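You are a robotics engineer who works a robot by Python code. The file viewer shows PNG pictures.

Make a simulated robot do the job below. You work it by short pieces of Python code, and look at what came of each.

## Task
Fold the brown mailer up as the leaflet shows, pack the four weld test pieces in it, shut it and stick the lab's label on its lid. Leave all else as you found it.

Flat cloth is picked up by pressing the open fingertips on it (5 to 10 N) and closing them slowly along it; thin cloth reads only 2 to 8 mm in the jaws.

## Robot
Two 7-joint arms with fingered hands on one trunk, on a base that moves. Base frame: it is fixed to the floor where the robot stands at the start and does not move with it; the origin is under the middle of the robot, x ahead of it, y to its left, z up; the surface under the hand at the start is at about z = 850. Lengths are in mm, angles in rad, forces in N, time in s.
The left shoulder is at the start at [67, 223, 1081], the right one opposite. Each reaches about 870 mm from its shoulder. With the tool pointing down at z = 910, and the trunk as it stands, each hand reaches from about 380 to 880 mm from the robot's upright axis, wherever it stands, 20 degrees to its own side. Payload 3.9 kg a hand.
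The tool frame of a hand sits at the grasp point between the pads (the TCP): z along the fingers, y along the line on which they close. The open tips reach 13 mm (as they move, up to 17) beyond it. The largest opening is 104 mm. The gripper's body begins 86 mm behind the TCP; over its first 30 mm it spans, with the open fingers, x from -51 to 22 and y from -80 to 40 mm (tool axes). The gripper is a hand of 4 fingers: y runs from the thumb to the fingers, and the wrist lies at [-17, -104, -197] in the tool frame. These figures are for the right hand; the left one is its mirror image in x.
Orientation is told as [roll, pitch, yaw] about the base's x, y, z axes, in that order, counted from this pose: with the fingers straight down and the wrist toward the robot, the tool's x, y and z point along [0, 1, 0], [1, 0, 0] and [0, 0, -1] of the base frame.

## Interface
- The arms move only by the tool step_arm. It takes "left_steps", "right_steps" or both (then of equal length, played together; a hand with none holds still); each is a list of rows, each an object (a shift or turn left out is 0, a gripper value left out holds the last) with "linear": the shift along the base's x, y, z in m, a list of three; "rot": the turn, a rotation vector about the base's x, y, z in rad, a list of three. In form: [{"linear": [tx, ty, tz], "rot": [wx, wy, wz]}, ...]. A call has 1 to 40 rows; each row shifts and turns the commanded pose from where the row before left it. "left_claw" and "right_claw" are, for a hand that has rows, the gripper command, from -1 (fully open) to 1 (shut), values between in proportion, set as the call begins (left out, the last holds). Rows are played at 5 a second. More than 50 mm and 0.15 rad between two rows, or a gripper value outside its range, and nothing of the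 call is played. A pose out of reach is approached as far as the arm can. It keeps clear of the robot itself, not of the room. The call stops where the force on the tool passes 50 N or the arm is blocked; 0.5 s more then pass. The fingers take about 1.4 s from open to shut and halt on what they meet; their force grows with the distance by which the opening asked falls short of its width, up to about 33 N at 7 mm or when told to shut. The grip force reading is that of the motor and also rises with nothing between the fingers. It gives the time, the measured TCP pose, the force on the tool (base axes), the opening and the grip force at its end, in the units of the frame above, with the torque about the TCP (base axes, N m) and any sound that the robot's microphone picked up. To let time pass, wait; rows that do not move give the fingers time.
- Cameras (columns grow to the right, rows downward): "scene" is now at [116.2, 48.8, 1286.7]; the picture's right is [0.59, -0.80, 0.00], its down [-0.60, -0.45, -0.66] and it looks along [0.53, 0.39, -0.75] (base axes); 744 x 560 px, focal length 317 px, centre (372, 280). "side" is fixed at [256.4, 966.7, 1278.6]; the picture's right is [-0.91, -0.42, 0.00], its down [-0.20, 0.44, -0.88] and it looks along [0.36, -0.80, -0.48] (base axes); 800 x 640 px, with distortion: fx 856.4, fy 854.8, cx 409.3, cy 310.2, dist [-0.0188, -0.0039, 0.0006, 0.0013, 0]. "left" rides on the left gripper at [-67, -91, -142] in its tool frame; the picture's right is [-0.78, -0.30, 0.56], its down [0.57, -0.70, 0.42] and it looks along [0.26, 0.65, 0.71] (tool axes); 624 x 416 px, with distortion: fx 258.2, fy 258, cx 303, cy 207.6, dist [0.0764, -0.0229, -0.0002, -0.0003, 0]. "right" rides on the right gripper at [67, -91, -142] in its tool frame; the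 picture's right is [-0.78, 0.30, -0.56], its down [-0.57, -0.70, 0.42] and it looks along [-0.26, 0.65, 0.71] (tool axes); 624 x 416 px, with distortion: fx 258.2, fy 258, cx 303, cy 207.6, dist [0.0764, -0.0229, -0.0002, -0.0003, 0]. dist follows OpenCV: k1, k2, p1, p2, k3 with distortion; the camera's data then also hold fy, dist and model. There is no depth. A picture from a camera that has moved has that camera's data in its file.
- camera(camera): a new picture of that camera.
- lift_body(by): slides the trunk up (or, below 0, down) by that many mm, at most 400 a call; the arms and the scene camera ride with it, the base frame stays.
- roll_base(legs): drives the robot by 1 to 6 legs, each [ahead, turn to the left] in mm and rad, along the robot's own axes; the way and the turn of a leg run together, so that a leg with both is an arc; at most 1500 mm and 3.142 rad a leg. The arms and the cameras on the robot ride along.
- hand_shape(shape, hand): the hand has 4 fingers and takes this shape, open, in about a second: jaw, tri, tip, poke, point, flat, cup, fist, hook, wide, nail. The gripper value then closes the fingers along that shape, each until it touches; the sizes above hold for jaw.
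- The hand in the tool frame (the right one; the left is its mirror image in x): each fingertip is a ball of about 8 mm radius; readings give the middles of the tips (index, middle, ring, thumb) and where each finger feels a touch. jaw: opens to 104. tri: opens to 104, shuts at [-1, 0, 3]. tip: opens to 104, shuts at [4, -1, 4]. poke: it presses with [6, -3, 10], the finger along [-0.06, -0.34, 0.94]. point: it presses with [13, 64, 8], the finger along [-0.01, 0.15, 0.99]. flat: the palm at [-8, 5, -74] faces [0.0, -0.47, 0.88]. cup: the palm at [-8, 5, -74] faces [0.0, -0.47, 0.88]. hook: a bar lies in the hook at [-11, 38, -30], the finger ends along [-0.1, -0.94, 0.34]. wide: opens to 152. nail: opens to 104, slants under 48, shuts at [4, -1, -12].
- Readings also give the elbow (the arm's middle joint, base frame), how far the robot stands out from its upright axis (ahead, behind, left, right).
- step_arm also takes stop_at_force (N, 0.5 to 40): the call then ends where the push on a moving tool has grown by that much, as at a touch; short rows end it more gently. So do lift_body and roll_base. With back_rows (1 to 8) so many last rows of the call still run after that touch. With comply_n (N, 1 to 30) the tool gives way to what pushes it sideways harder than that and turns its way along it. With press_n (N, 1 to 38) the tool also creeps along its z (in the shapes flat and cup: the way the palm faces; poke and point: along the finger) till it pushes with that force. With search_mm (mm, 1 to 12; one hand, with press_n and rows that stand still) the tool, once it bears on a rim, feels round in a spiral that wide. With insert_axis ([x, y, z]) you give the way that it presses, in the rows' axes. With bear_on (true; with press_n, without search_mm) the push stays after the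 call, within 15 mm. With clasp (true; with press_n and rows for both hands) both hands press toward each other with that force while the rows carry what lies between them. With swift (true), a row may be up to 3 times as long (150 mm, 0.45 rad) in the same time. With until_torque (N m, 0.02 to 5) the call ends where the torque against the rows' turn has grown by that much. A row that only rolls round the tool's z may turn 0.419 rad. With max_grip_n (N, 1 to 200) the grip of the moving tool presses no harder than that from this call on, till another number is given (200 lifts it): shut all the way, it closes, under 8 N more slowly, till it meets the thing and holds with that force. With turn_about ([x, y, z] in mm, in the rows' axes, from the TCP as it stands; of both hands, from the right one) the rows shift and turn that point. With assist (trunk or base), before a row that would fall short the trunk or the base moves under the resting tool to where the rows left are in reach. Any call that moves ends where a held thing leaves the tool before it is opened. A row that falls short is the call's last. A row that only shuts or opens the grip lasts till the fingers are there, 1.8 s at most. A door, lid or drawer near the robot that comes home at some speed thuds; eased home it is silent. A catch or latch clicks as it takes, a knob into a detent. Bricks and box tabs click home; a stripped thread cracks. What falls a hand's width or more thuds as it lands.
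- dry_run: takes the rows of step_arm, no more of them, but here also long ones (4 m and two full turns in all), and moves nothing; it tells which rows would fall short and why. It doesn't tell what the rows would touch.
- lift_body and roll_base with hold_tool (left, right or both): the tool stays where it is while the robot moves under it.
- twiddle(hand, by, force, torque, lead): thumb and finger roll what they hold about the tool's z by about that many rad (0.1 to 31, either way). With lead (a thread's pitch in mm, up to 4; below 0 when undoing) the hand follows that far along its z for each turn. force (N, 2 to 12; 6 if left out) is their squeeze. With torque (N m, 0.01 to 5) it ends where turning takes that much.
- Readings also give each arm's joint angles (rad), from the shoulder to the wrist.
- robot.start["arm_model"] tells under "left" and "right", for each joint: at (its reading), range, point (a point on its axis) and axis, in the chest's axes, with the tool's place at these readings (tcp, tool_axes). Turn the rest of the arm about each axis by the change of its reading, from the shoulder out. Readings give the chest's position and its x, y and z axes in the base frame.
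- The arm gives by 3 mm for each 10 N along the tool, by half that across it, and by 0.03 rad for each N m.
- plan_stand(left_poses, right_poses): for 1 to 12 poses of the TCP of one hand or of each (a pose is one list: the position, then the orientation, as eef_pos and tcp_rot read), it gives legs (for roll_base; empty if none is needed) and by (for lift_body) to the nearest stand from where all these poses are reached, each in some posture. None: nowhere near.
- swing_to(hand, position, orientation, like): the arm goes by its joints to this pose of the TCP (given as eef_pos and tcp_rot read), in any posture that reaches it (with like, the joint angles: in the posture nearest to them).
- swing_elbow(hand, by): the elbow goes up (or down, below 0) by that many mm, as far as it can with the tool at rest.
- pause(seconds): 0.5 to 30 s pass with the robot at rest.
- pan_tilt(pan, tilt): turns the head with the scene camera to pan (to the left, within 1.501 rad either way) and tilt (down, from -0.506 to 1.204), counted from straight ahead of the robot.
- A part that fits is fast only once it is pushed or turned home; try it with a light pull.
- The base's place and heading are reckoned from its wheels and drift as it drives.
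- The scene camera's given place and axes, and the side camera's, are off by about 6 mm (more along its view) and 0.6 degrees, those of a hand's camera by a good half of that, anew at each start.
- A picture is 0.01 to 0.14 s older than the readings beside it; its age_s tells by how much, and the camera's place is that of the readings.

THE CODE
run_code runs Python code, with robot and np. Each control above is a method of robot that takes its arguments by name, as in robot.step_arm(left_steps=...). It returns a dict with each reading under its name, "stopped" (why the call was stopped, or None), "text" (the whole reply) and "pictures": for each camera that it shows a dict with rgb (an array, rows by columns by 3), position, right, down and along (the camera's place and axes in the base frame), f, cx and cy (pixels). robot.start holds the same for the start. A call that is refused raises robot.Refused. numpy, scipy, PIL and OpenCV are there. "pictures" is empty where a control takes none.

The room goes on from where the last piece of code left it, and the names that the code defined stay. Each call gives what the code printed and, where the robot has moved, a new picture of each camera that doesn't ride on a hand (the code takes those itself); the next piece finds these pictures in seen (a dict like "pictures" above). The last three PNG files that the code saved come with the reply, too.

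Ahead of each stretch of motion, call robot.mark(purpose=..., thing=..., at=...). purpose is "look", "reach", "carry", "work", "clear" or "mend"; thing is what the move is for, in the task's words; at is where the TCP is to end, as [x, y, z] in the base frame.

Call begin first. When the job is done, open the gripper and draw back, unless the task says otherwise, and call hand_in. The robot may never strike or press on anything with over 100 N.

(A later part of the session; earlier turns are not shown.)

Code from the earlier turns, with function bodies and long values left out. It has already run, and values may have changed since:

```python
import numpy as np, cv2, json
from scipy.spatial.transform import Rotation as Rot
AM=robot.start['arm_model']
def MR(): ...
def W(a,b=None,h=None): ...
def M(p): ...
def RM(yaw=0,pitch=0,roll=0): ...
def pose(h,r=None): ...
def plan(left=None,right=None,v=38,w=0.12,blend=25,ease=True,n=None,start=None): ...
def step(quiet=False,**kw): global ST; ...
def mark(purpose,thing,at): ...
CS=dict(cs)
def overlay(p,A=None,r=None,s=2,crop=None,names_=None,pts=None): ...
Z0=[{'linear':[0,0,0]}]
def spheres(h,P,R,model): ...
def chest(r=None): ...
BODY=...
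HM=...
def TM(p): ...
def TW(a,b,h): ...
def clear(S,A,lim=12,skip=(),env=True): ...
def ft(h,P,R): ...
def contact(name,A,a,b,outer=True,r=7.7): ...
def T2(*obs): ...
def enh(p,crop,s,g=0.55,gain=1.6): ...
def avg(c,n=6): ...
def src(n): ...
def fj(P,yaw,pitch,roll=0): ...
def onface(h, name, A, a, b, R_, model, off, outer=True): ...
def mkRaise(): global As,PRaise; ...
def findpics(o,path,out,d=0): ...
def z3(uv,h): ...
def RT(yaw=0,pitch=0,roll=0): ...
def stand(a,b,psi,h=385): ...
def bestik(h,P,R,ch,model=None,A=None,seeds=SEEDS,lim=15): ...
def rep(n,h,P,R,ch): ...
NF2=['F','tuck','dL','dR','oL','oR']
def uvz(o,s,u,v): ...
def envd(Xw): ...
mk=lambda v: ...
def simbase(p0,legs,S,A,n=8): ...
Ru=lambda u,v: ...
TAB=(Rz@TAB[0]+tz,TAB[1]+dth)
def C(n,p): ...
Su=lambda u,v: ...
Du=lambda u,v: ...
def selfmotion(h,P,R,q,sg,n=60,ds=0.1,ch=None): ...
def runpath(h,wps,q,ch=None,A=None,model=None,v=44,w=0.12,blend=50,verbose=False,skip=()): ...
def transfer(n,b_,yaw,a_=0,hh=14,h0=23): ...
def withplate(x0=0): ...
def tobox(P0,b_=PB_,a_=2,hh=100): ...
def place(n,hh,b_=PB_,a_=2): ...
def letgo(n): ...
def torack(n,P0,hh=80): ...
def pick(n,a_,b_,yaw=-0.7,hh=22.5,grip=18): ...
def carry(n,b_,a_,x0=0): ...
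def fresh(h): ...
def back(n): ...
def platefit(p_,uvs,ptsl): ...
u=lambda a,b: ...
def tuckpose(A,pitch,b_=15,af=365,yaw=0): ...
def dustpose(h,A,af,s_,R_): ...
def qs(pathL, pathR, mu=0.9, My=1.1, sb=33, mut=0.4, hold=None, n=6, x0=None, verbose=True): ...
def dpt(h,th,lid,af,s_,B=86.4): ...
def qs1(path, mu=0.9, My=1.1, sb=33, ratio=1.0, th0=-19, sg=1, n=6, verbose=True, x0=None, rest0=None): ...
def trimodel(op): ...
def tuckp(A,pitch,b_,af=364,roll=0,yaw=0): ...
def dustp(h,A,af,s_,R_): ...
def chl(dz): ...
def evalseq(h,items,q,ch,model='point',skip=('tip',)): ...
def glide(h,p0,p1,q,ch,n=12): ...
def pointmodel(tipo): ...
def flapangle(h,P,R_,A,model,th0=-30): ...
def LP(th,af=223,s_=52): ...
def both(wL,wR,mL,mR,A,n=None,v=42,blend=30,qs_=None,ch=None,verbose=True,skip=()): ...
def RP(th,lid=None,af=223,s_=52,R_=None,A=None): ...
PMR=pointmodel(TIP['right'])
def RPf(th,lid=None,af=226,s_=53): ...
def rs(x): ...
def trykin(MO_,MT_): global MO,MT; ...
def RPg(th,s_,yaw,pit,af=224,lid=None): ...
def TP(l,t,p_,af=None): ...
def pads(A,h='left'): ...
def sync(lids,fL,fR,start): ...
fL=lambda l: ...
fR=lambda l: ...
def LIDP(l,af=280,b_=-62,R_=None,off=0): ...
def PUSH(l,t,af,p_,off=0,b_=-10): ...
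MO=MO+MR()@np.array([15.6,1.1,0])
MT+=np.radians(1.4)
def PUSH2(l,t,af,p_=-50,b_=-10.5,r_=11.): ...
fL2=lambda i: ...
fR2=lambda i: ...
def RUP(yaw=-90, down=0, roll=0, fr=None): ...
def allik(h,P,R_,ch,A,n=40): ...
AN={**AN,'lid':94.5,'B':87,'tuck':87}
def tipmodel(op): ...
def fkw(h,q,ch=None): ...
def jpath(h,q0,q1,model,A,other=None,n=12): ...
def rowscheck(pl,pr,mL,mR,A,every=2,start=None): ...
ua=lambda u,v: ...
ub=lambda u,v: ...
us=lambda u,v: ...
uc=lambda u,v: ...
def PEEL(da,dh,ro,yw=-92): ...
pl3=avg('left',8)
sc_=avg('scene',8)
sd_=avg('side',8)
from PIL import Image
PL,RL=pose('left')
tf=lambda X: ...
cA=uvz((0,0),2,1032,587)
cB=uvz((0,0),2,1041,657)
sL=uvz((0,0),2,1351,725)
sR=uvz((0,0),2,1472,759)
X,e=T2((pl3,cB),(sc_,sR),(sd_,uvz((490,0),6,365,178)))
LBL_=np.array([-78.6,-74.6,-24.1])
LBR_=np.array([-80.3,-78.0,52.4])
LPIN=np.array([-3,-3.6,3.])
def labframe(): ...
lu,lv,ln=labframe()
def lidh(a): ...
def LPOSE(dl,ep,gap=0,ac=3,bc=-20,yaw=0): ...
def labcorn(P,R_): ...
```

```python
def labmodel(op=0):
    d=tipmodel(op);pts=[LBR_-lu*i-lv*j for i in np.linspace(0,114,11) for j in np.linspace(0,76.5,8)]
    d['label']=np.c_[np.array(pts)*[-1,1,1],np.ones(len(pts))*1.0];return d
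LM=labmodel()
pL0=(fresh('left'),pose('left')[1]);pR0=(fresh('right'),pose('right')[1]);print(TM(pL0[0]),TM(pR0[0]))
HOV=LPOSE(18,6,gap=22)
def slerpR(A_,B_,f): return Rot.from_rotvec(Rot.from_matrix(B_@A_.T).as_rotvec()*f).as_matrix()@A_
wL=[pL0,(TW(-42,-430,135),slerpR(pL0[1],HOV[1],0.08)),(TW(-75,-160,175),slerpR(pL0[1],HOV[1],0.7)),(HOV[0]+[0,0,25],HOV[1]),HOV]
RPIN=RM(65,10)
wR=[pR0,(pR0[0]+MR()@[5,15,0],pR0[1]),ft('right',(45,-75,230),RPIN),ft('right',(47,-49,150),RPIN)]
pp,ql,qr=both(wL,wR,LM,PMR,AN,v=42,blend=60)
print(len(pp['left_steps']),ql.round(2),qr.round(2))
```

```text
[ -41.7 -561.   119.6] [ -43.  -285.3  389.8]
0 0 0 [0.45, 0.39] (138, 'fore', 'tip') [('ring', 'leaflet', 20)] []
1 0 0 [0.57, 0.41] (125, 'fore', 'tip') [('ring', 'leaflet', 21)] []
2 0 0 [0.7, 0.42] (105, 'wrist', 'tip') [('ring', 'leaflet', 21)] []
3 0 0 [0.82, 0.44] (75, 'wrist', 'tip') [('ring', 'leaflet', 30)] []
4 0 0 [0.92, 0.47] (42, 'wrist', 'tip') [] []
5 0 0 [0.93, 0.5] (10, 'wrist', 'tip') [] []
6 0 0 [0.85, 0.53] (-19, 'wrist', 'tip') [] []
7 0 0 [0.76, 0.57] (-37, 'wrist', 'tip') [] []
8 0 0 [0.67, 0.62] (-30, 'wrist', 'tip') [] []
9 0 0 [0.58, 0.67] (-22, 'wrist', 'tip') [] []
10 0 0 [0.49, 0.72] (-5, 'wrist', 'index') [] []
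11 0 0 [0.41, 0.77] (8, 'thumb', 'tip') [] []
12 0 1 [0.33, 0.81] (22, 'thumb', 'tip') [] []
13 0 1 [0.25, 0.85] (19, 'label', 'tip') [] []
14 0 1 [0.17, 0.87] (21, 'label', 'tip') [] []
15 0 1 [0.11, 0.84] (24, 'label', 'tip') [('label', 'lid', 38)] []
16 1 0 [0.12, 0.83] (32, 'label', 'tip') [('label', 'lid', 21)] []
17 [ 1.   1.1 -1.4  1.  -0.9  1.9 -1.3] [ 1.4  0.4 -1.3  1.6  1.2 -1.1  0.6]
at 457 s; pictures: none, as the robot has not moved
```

```python
wL=[pL0,(TW(-42,-430,128),slerpR(pL0[1],HOV[1],0.05)),(TW(-70,-170,165),slerpR(pL0[1],HOV[1],0.6)),(HOV[0]+[0,0,22],HOV[1]),HOV]
pl=plan(left=wL[1:],v=42,blend=60,start={'left':pL0})['left_steps']
wR=[pR0,ft('right',(45,-95,250),RPIN),ft('right',(47,-60,170),RPIN)]
pr=plan(right=wR[1:],v=42,blend=60,start={'right':pR0})['right_steps']
print(len(pl),len(pr))
k=len(pl)+1-len(pr)
pr2=Z0*k+pr;pl2=pl+Z0*(len(pr2)-len(pl))
ql,qr=rowscheck(pl2,pr2,LM,PMR,AN,every=1,start={'left':pL0,'right':pR0})
print(robot.dry_run(left_steps=pl2,right_steps=pr2)['text'])
```

```text
17 9
0 0 0 (138, 'fore', 'tip') [('ring', 'leaflet', 20)] []
1 0 0 (135, 'wrist', 'tip') [('ring', 'leaflet', 20)] []
2 0 0 (116, 'wrist', 'tip') [('ring', 'leaflet', 20)] []
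3 0 0 (104, 'wrist', 'tip') [('ring', 'leaflet', 30)] []
4 0 0 (96, 'wrist', 'tip') [] []
5 0 0 (97, 'wrist', 'tip') [] []
6 0 0 (106, 'wrist', 'tip') [] []
7 0 0 (122, 'wrist', 'tip') [] []
8 0 0 (144, 'wrist', 'tip') [] []
9 0 0 (151, 'wrist', 'tip') [] []
10 0 0 (145, 'wrist', 'tip') [] []
11 0 0 (137, 'wrist', 'tip') [] []
12 0 0 (130, 'thumb', 'tip') [] []
13 0 0 (119, 'thumb', 'tip') [] []
14 0 0 (104, 'label', 'tip') [('label', 'lid', 48)] []
15 0 0 (87, 'label', 'tip') [('label', 'lid', 37)] []
16 1 0 (71, 'label', 'tip') [('label', 'lid', 21)] []
17 1 1 (54, 'label', 'tip') [('label', 'lid', 21)] []
every row is in reach
left fingertips at the last pose, as now bent (base frame): [[342.0, 311.0, 974.0], [334.0, 363.0, 1009.0], [323.0, 364.0, 1027.0], [344.0, 308.0, 986.0]]
right fingertips at the last pose, as now bent (base frame): [[437.0, 264.0, 1021.0], [438.0, 200.0, 1089.0], [455.0, 191.0, 1094.0], [422.0, 240.0, 1053.0]]
at 457 s; pictures: scene, side
```

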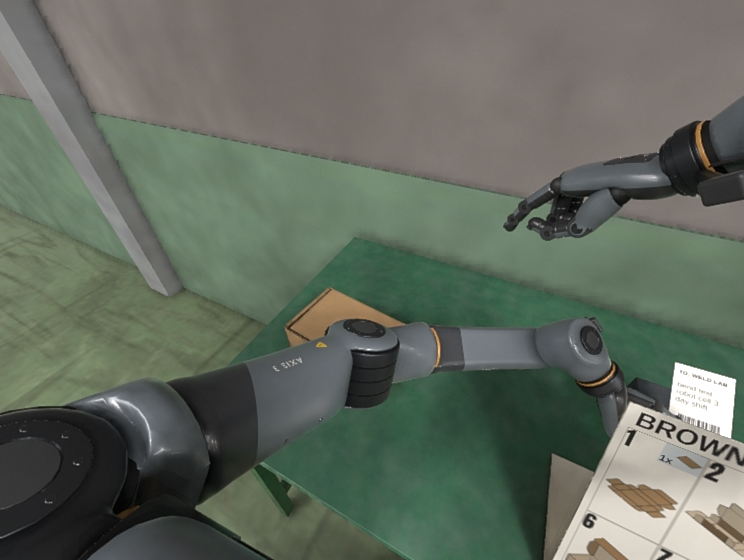

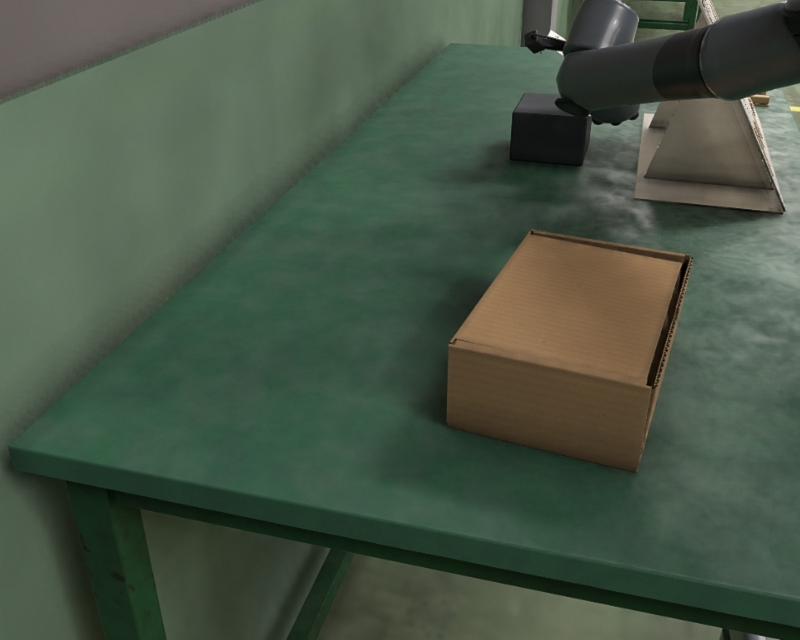

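```python
HOV=LPOSE(18,6,gap=35)
wL=[pL0,(TW(-42,-430,128),slerpR(pL0[1],HOV[1],0.05)),(TW(-70,-170,172),slerpR(pL0[1],HOV[1],0.6)),(HOV[0]+[0,0,18],HOV[1]),HOV]
pl=plan(left=wL[1:],v=40,blend=60,start={'left':pL0})['left_steps']
wR=[pR0,ft('right',(45,-100,255),RPIN),ft('right',(47,-65,180),RPIN)]
pr=plan(right=wR[1:],v=42,blend=60,start={'right':pR0})['right_steps']
k=len(pl)+1-len(pr);pr2=Z0*k+pr;pl2=pl+Z0*(len(pr2)-len(pl))
print(robot.dry_run(left_steps=pl2,right_steps=pr2)['text'][:60])
mark('carry',"lab's label",HOV[0])
r=step(left_steps=pl2,right_steps=pr2)
pl4=avg('left',6);pr4=avg('right',6);sc4=avg('scene',6);sd4=avg('side',6)
PL,RL=pose('left');cs=labcorn(PL,RL);print(M(cs).round(1))
Image.fromarray(overlay(sd4,AN,None,2,(380,0,800,480),['lid'],cs)).save('a.png')
Image.fromarray(overlay(sc4,AN,None,4,(250,200,500,420),['lid'],cs)).save('b.png')
Image.fromarray(np.vstack([overlay(pl4,AN,None,1.5,None,['lid'],cs),overlay(pr4,AN,None,1.5,None,['lid'],cs)])).save('c.png')
```

```text
every row is in reach
left fingertips at the last pose, as n
stopped: None | t 461.2 | chest z 1275.8
left M [-48.   -4.  143.8] ypr [161.2  36.8  66.1] F [ 0.3 -0.2 -0.3] T [-0.01, 0.02, 0.01] op 0.0 g 5.0 tip
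    tips [[-45.6, -5.9, 136.0], [-49.1, 44.4, 172.2], [-60.2, 46.3, 188.4], [-42.5, -8.6, 147.9]] q [0.99, 1.11, -1.33, 0.97, -0.92, 1.9, -1.28]
right M [  32.4 -124.6  192.8] ypr [64.9 10.4 -0.2] F [ 0.   0.3 -0.9] T [-0.02, 0.01, -0.02] op 0.0 g 0.0 point
    tips [[47.2, -62.6, 180.9], [43.2, -126.1, 249.1], [59.9, -136.8, 254.4], [29.8, -85.7, 213.4]] q [1.39, 0.48, -1.29, 1.64, 1.21, -1.13, 0.56]
  * left_touch [[-3.5, -1.8, 4.6], None, None, [-3.9, -2.9, 2.5]]
  * left joints allow a turn about the tool's z of [1.92, -0.175]
  * right joints allow a turn about the tool's z of [1.92, -1.396]
[[ 61.1  15.7 138.9]
 [ 59.8 -57.  114.9]
 [-53.5 -58.9 126.8]
 [-52.2  13.8 150.7]]
at 461 s; pictures: scene, side, a.png, b.png, c.png
```

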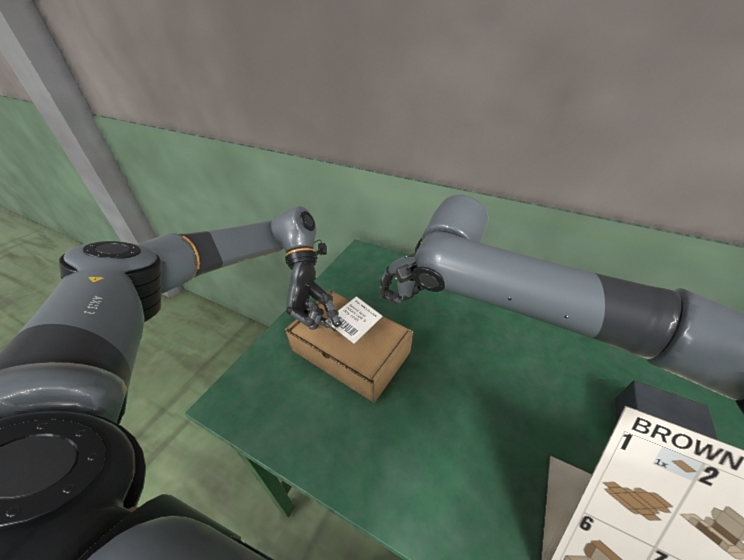

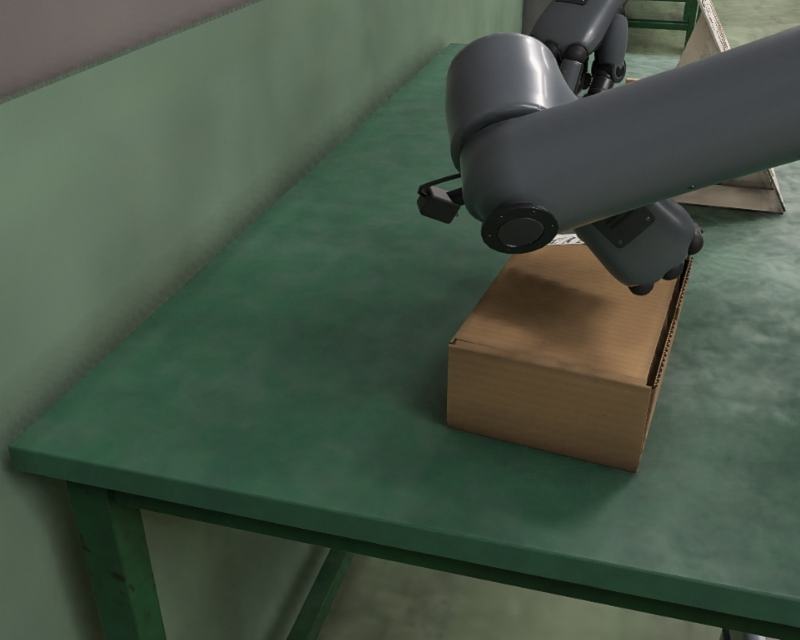

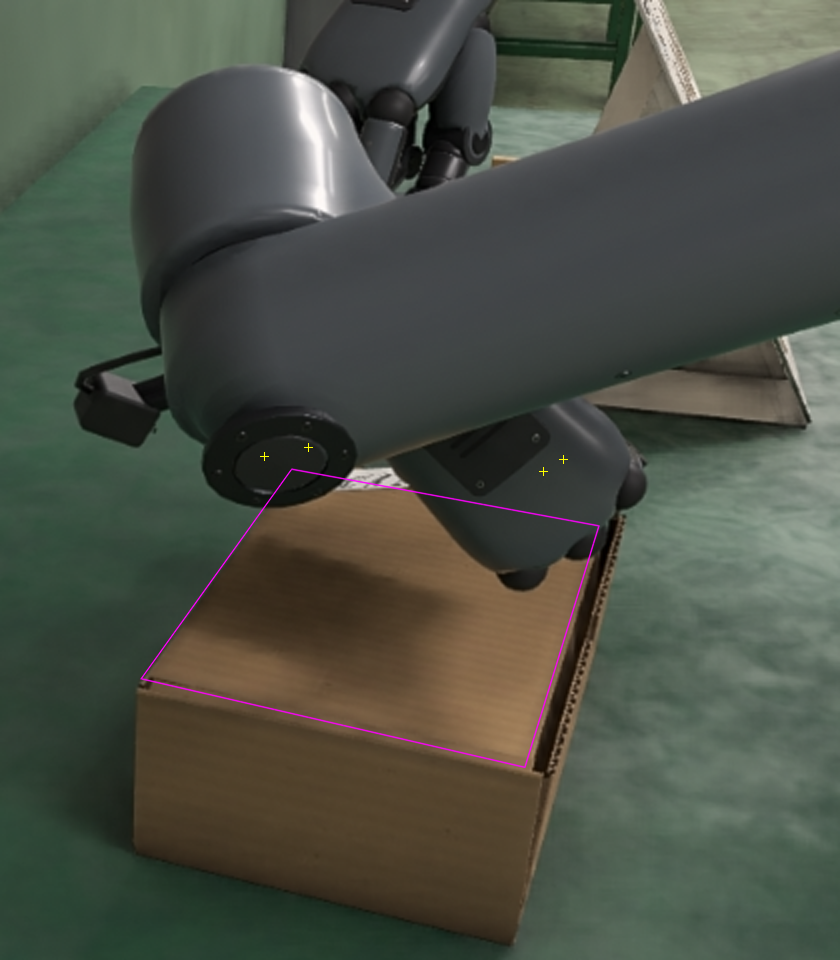

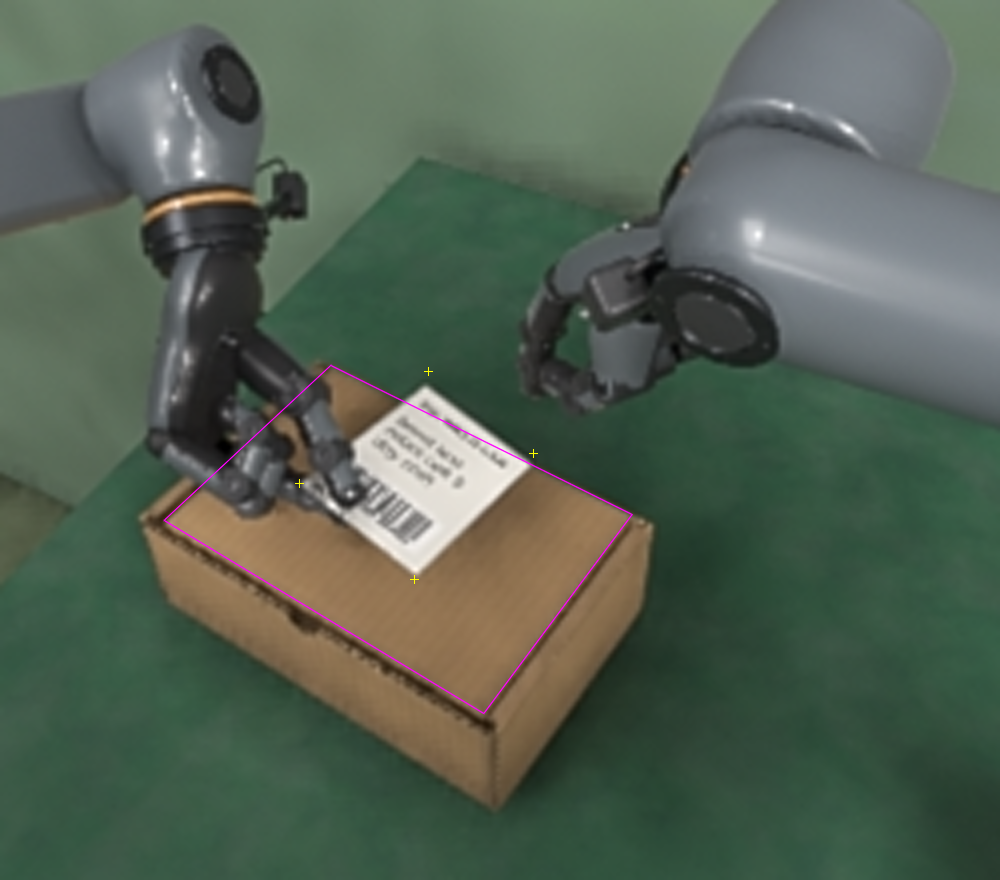

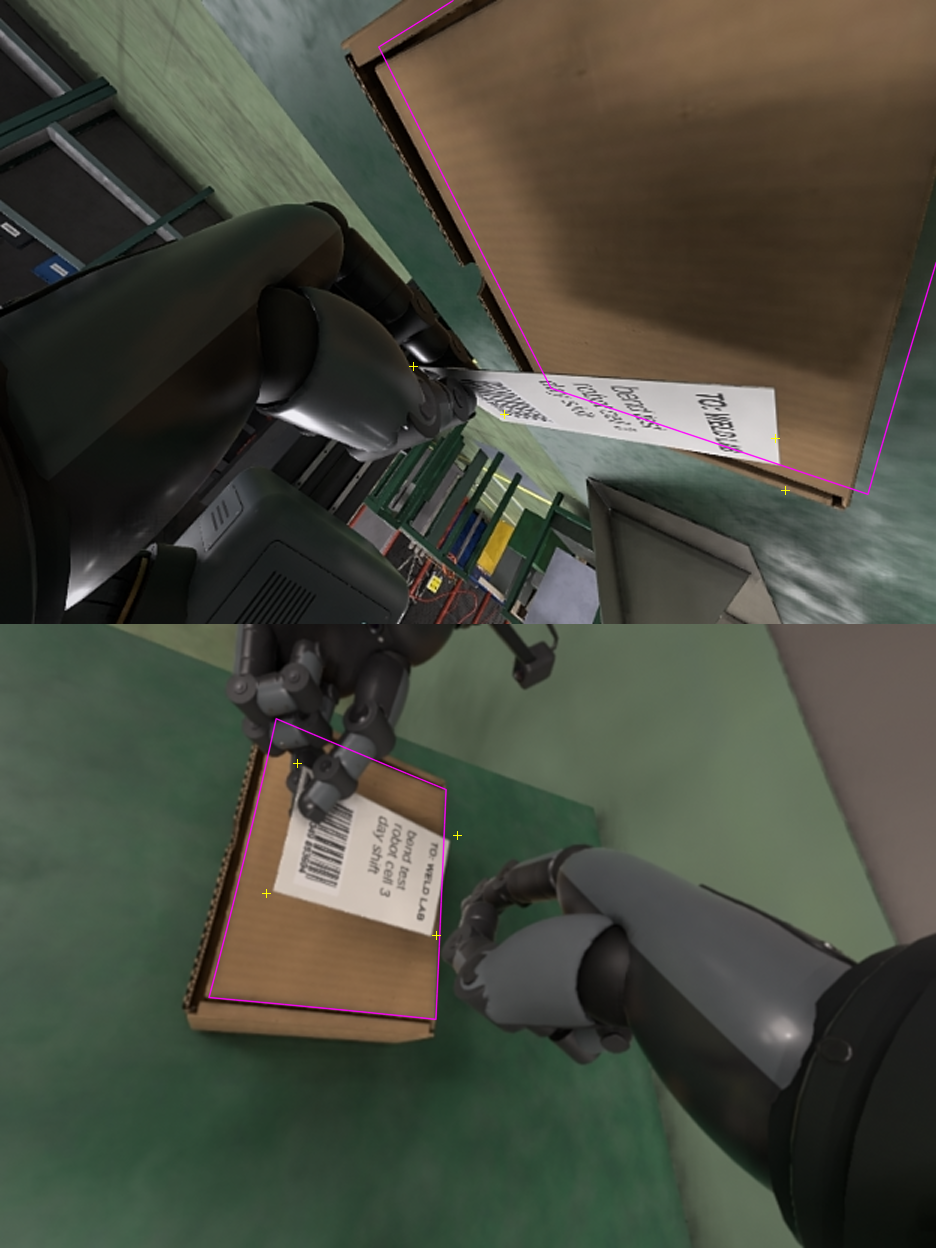

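```python
pl4=avg('left',8);pr4=avg('right',8);sc4=avg('scene',8)
Image.fromarray(enh(pr4,(110,50,320,290),5,1,1.1)).save('a.png')
Image.fromarray(enh(sc4,(275,280,425,410),8,1,1.1)).save('b.png')
Image.fromarray(enh(pl4,(210,10,600,360),3,1,1.1)).save('c.png')
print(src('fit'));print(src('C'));print(NF2)
```

```text
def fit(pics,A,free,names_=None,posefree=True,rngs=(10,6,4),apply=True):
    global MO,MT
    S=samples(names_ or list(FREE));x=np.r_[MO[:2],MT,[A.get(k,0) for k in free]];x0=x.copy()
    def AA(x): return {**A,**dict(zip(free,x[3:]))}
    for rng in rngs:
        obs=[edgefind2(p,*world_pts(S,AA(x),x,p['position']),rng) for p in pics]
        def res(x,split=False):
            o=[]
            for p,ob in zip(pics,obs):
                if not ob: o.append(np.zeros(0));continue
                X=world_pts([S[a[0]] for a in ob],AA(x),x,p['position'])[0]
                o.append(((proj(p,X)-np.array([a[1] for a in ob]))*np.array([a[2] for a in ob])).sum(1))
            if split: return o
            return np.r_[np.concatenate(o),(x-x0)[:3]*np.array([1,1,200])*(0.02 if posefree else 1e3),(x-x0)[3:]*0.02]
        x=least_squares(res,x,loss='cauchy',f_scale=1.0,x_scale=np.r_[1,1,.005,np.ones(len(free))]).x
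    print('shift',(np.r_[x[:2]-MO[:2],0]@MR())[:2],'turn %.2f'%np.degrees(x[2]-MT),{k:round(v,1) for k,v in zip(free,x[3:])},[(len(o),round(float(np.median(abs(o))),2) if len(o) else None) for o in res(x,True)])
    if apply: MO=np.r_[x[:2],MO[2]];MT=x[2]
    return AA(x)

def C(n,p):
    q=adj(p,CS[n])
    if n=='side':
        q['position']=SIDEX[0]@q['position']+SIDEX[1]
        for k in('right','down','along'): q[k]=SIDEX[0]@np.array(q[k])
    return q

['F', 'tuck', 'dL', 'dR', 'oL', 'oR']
at 461 s; pictures: a.png, b.png, c.png
```

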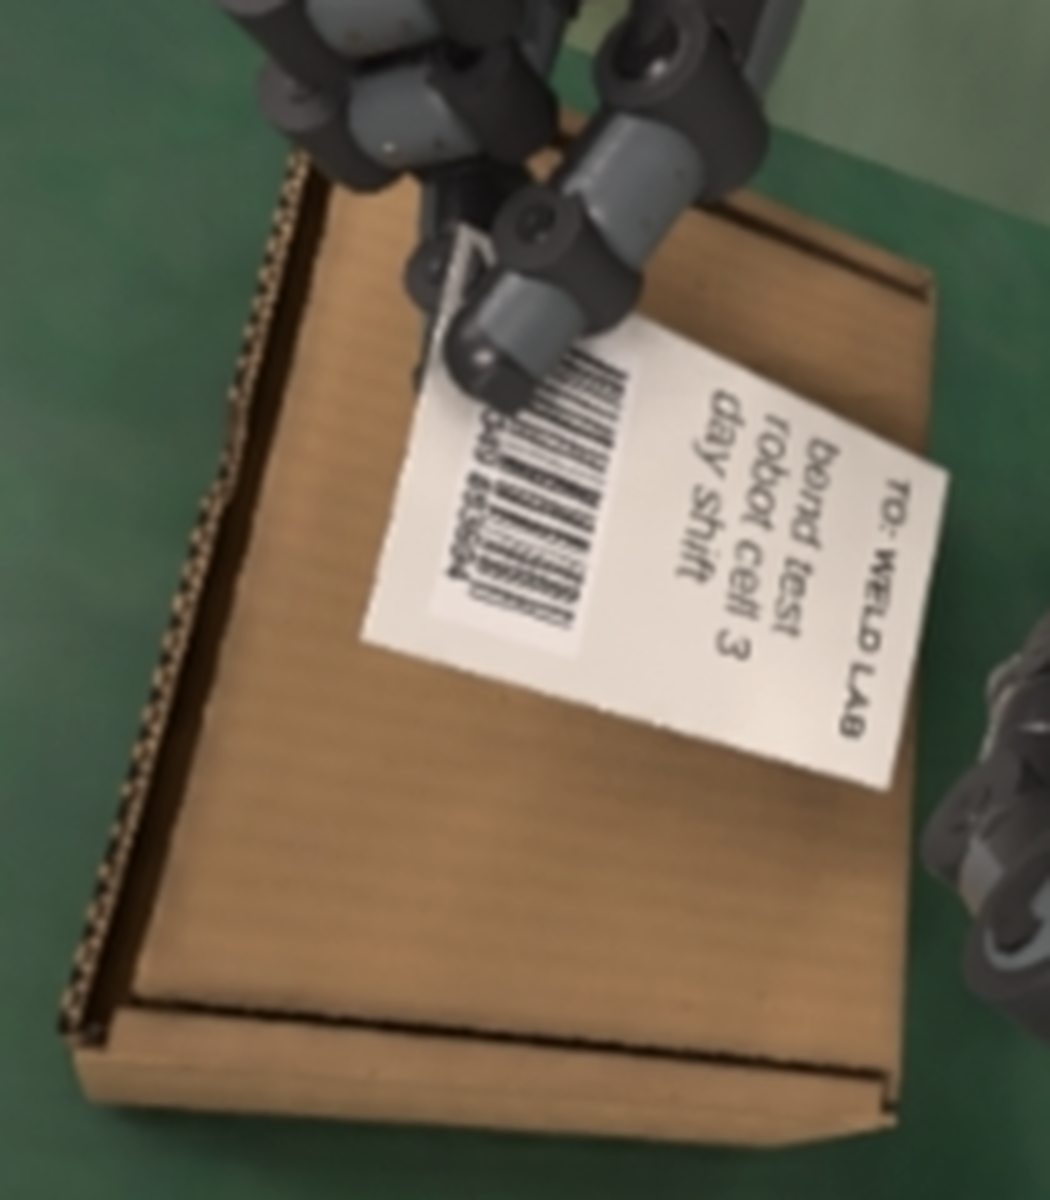

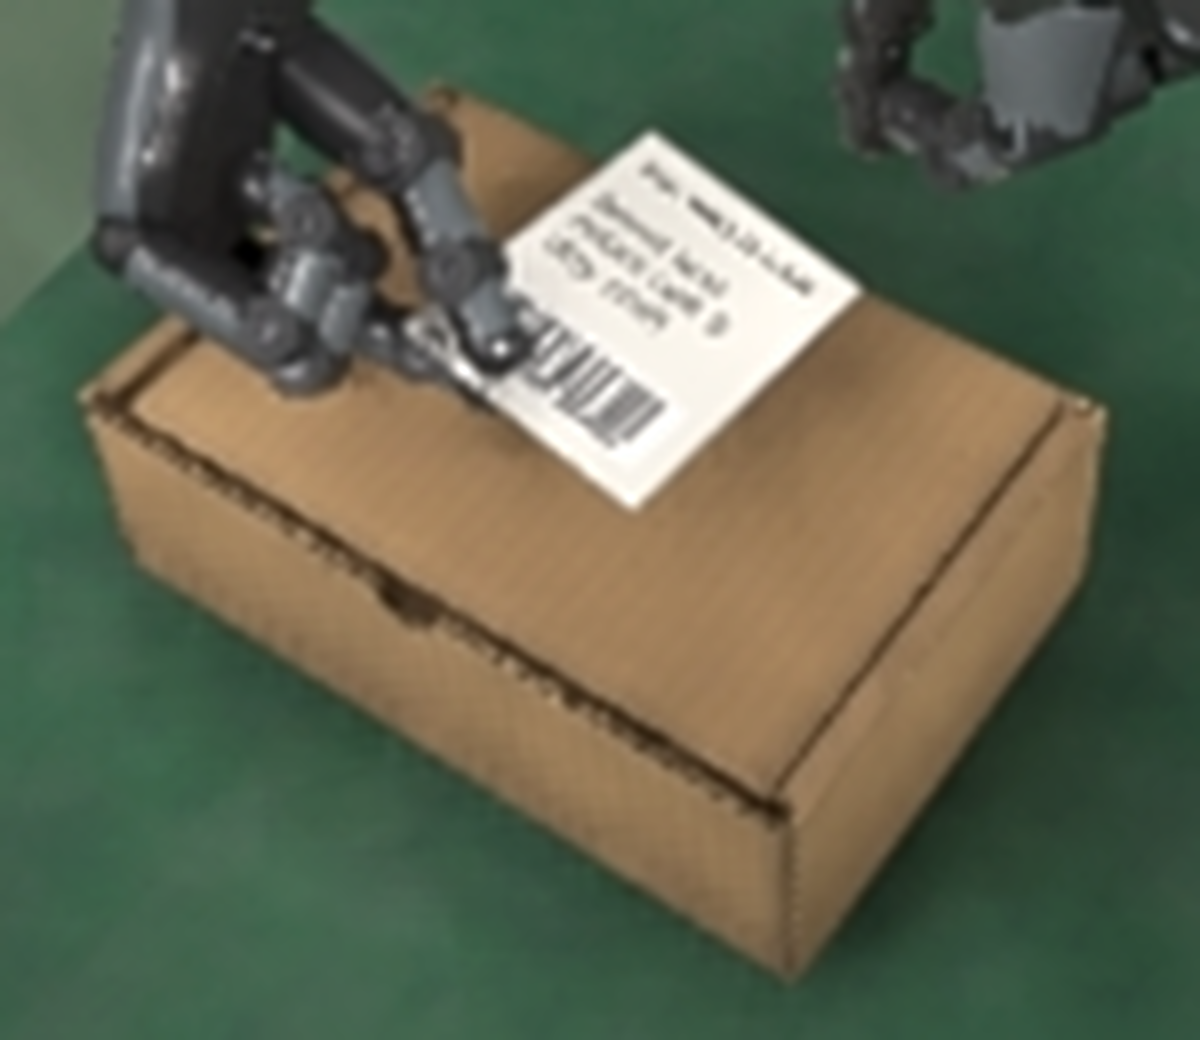

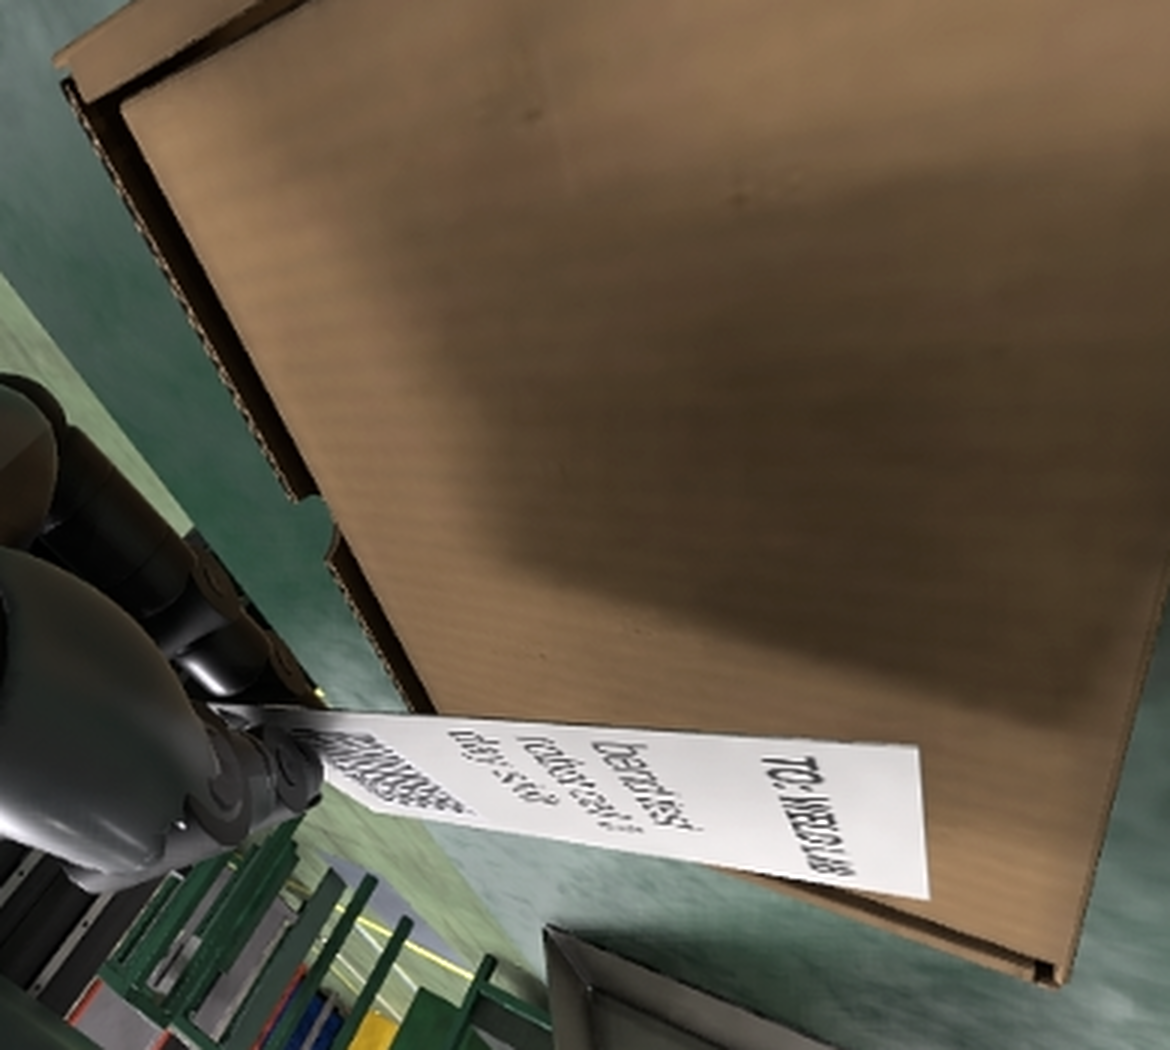

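```python
R5=lambda u,v:(pr4,uvz((110,50),5,u,v));S8=lambda u,v:(sc4,uvz((275,280),8,u,v));L3=lambda u,v:(pl4,uvz((210,10),3,u,v))
obs={'BL':[R5(949,471),S8(652,129),L3(918,746)],'BR':[R5(889,791),S8(865,290),L3(929,898)],'FR':[R5(361,639),S8(633,511),L3(376,811)],'FL':[R5(461,224),S8(407,328)],
'lidFR':[R5(135,995),S8(773,790)],'boxBR':[R5(895,1120),S8(1104,410),L3(1065,985)],'lidFL':[S8(128,410),L3(120,105)],'boxBL':[R5(934,272),S8(440,88)],'notchR':[R5(222,492),S8(440,620),L3(326,562)]}
LC={}
for k,o in obs.items():
    X,e=T2(*o[:2]);X3,e3=T2(*o);LC[k]=X;print(k,M(X).round(1),e,'|',M(X3).round(1),e3)
print(np.linalg.norm(LC['BL']-LC['BR']),np.linalg.norm(LC['FR']-LC['BR']),np.linalg.norm(LC['FR']-LC['FL']),np.linalg.norm(LC['BL']-LC['FL']))
print(M(fresh('left')),M(pose('left')[0]),M(fresh('right')),M(pose('right')[0]))
print(M(pl4['position']),CS)
```

```text
BL [ 60.3  17.5 128.3] [0.1, 0.1] | [ 60.   17.8 127.9] [0.5, 0.6, 1.1]
BR [ 61.  -54.7 104. ] [0.9, 0.9] | [ 58.3 -55.9 107.1] [1.3, 1.2, 1.4]
FR [-50.7 -57.1 126.4] [0.8, 0.8] | [-51.9 -58.6 130. ] [1.2, 1.2, 0.6]
FL [-49.2  14.7 148.4] [0.8, 0.8] | [-49.2  14.7 148.4] [0.8, 0.8]
lidFR [ -71.  -112.5   76.5] [1.0, 1.0] | [ -71.  -112.5   76.5] [1.0, 1.0]
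boxBR [  80.4 -123.5   77.3] [0.7, 0.7] | [  77.1 -124.3   81.4] [1.1, 1.2, 1.3]
lidFL [-73.8 106.1  77.4] [0.0, 0.0] | [-73.8 106.1  77.4] [0.0, 0.0]
boxBL [ 77.  116.7  81. ] [1.3, 1.3] | [ 77.  116.7  81. ] [1.3, 1.3]
notchR [-78.1 -11.1  76.4] [1.1, 1.1] | [-79.6 -13.9  82.2] [2.0, 1.8, 1.1]
76.13819993590853 113.89250784105175 75.14211745452364 111.31554218500209
[-47.3  -4.5 143.3] [-48.   -4.  143.8] [  33.3 -125.   192.9] [  32.4 -124.6  192.8]
[ 70.1 113.3 195.8] {'left': array([-0. , -0. , -0. , -0.6,  4.7,  6.3]), 'right': array([ 0. , -0. ,  0. , -2. , -1.4, -6. ]), 'scene': array([ 0. ,  0. , -0. , -4.8,  3.1, -1.4]), 'side': array([ 0. ,  0. ,  0. ,  7. ,  3.6, -2.5])}
at 461 s; pictures: none, as the robot has not moved
```

```python
pL0=(fresh('left'),pose('left')[1]);pR0=(fresh('right'),pose('right')[1])
tgtL=(pL0[0]+MR()@[0,-2,-27],pL0[1]);tgtR=ft('right',(46,-45,108),RPIN)
pp=plan(left=[tgtL],right=[tgtR],n=6,start={'left':pL0,'right':pR0})
ql,qr=rowscheck(pp['left_steps'],pp['right_steps'],tipmodel(0),PMR,AN,every=5,start={'left':pL0,'right':pR0})
print(robot.dry_run(**pp)['text'][:60])
mark('carry',"lab's label",tgtL[0])
r=step(**pp)
pl4=avg('left',6);pr4=avg('right',6);sc4=avg('scene',6)
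Image.fromarray(enh(pr4,(110,30,400,300),4,1,1.1)).save('a.png')
Image.fromarray(enh(sc4,(275,280,425,410),8,1,1.1)).save('b.png')
Image.fromarray(enh(pl4,(210,10,624,416),2.6,1,1.1)).save('c.png')
```

```text
0 0 0 (91, 'thumb', 'tip') [('index', 'lid', 43)] []
5 0 0 (73, 'thumb', 'thumb') [('index', 'lid', 19)] [('tip', 'lid', 21)]
every row is in reach
left fingertips at the last pose, as n
stopped: None | t 462.7 | chest z 1268.2
left M [-50.2  -6.2 118.3] ypr [161.1  36.8  66.1] F [0.5 0.3 0.3] T [-0.01, -0.04, -0.05] op 0.0 g 4.0 tip
    tips [[-47.8, -8.1, 110.5], [-51.2, 42.2, 146.7], [-62.3, 44.1, 162.9], [-44.6, -10.8, 122.4]] q [0.97, 1.08, -1.33, 0.94, -0.94, 1.88, -1.3]
right M [  32.1 -107.5  119.6] ypr [65.1  9.8  0.1] F [-0.  -0.1 -0.1] T [0.03, -0.01, 0.01] op 0.0 g 0.0 point
    tips [[46.7, -45.3, 108.4], [42.9, -109.5, 175.9], [59.6, -120.3, 181.1], [29.4, -68.8, 140.7]] q [1.31, 0.38, -1.36, 1.53, 1.1, -1.03, 0.56]
  * left_touch [[-3.5, -1.8, 4.2], None, None, [-4.4, -2.7, 2.7]]
  * left joints allow a turn about the tool's z of [1.92, -0.175]
  * right joints allow a turn about the tool's z of [1.745, -1.222]
at 463 s; pictures: scene, side, a.png, b.png, c.png
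```

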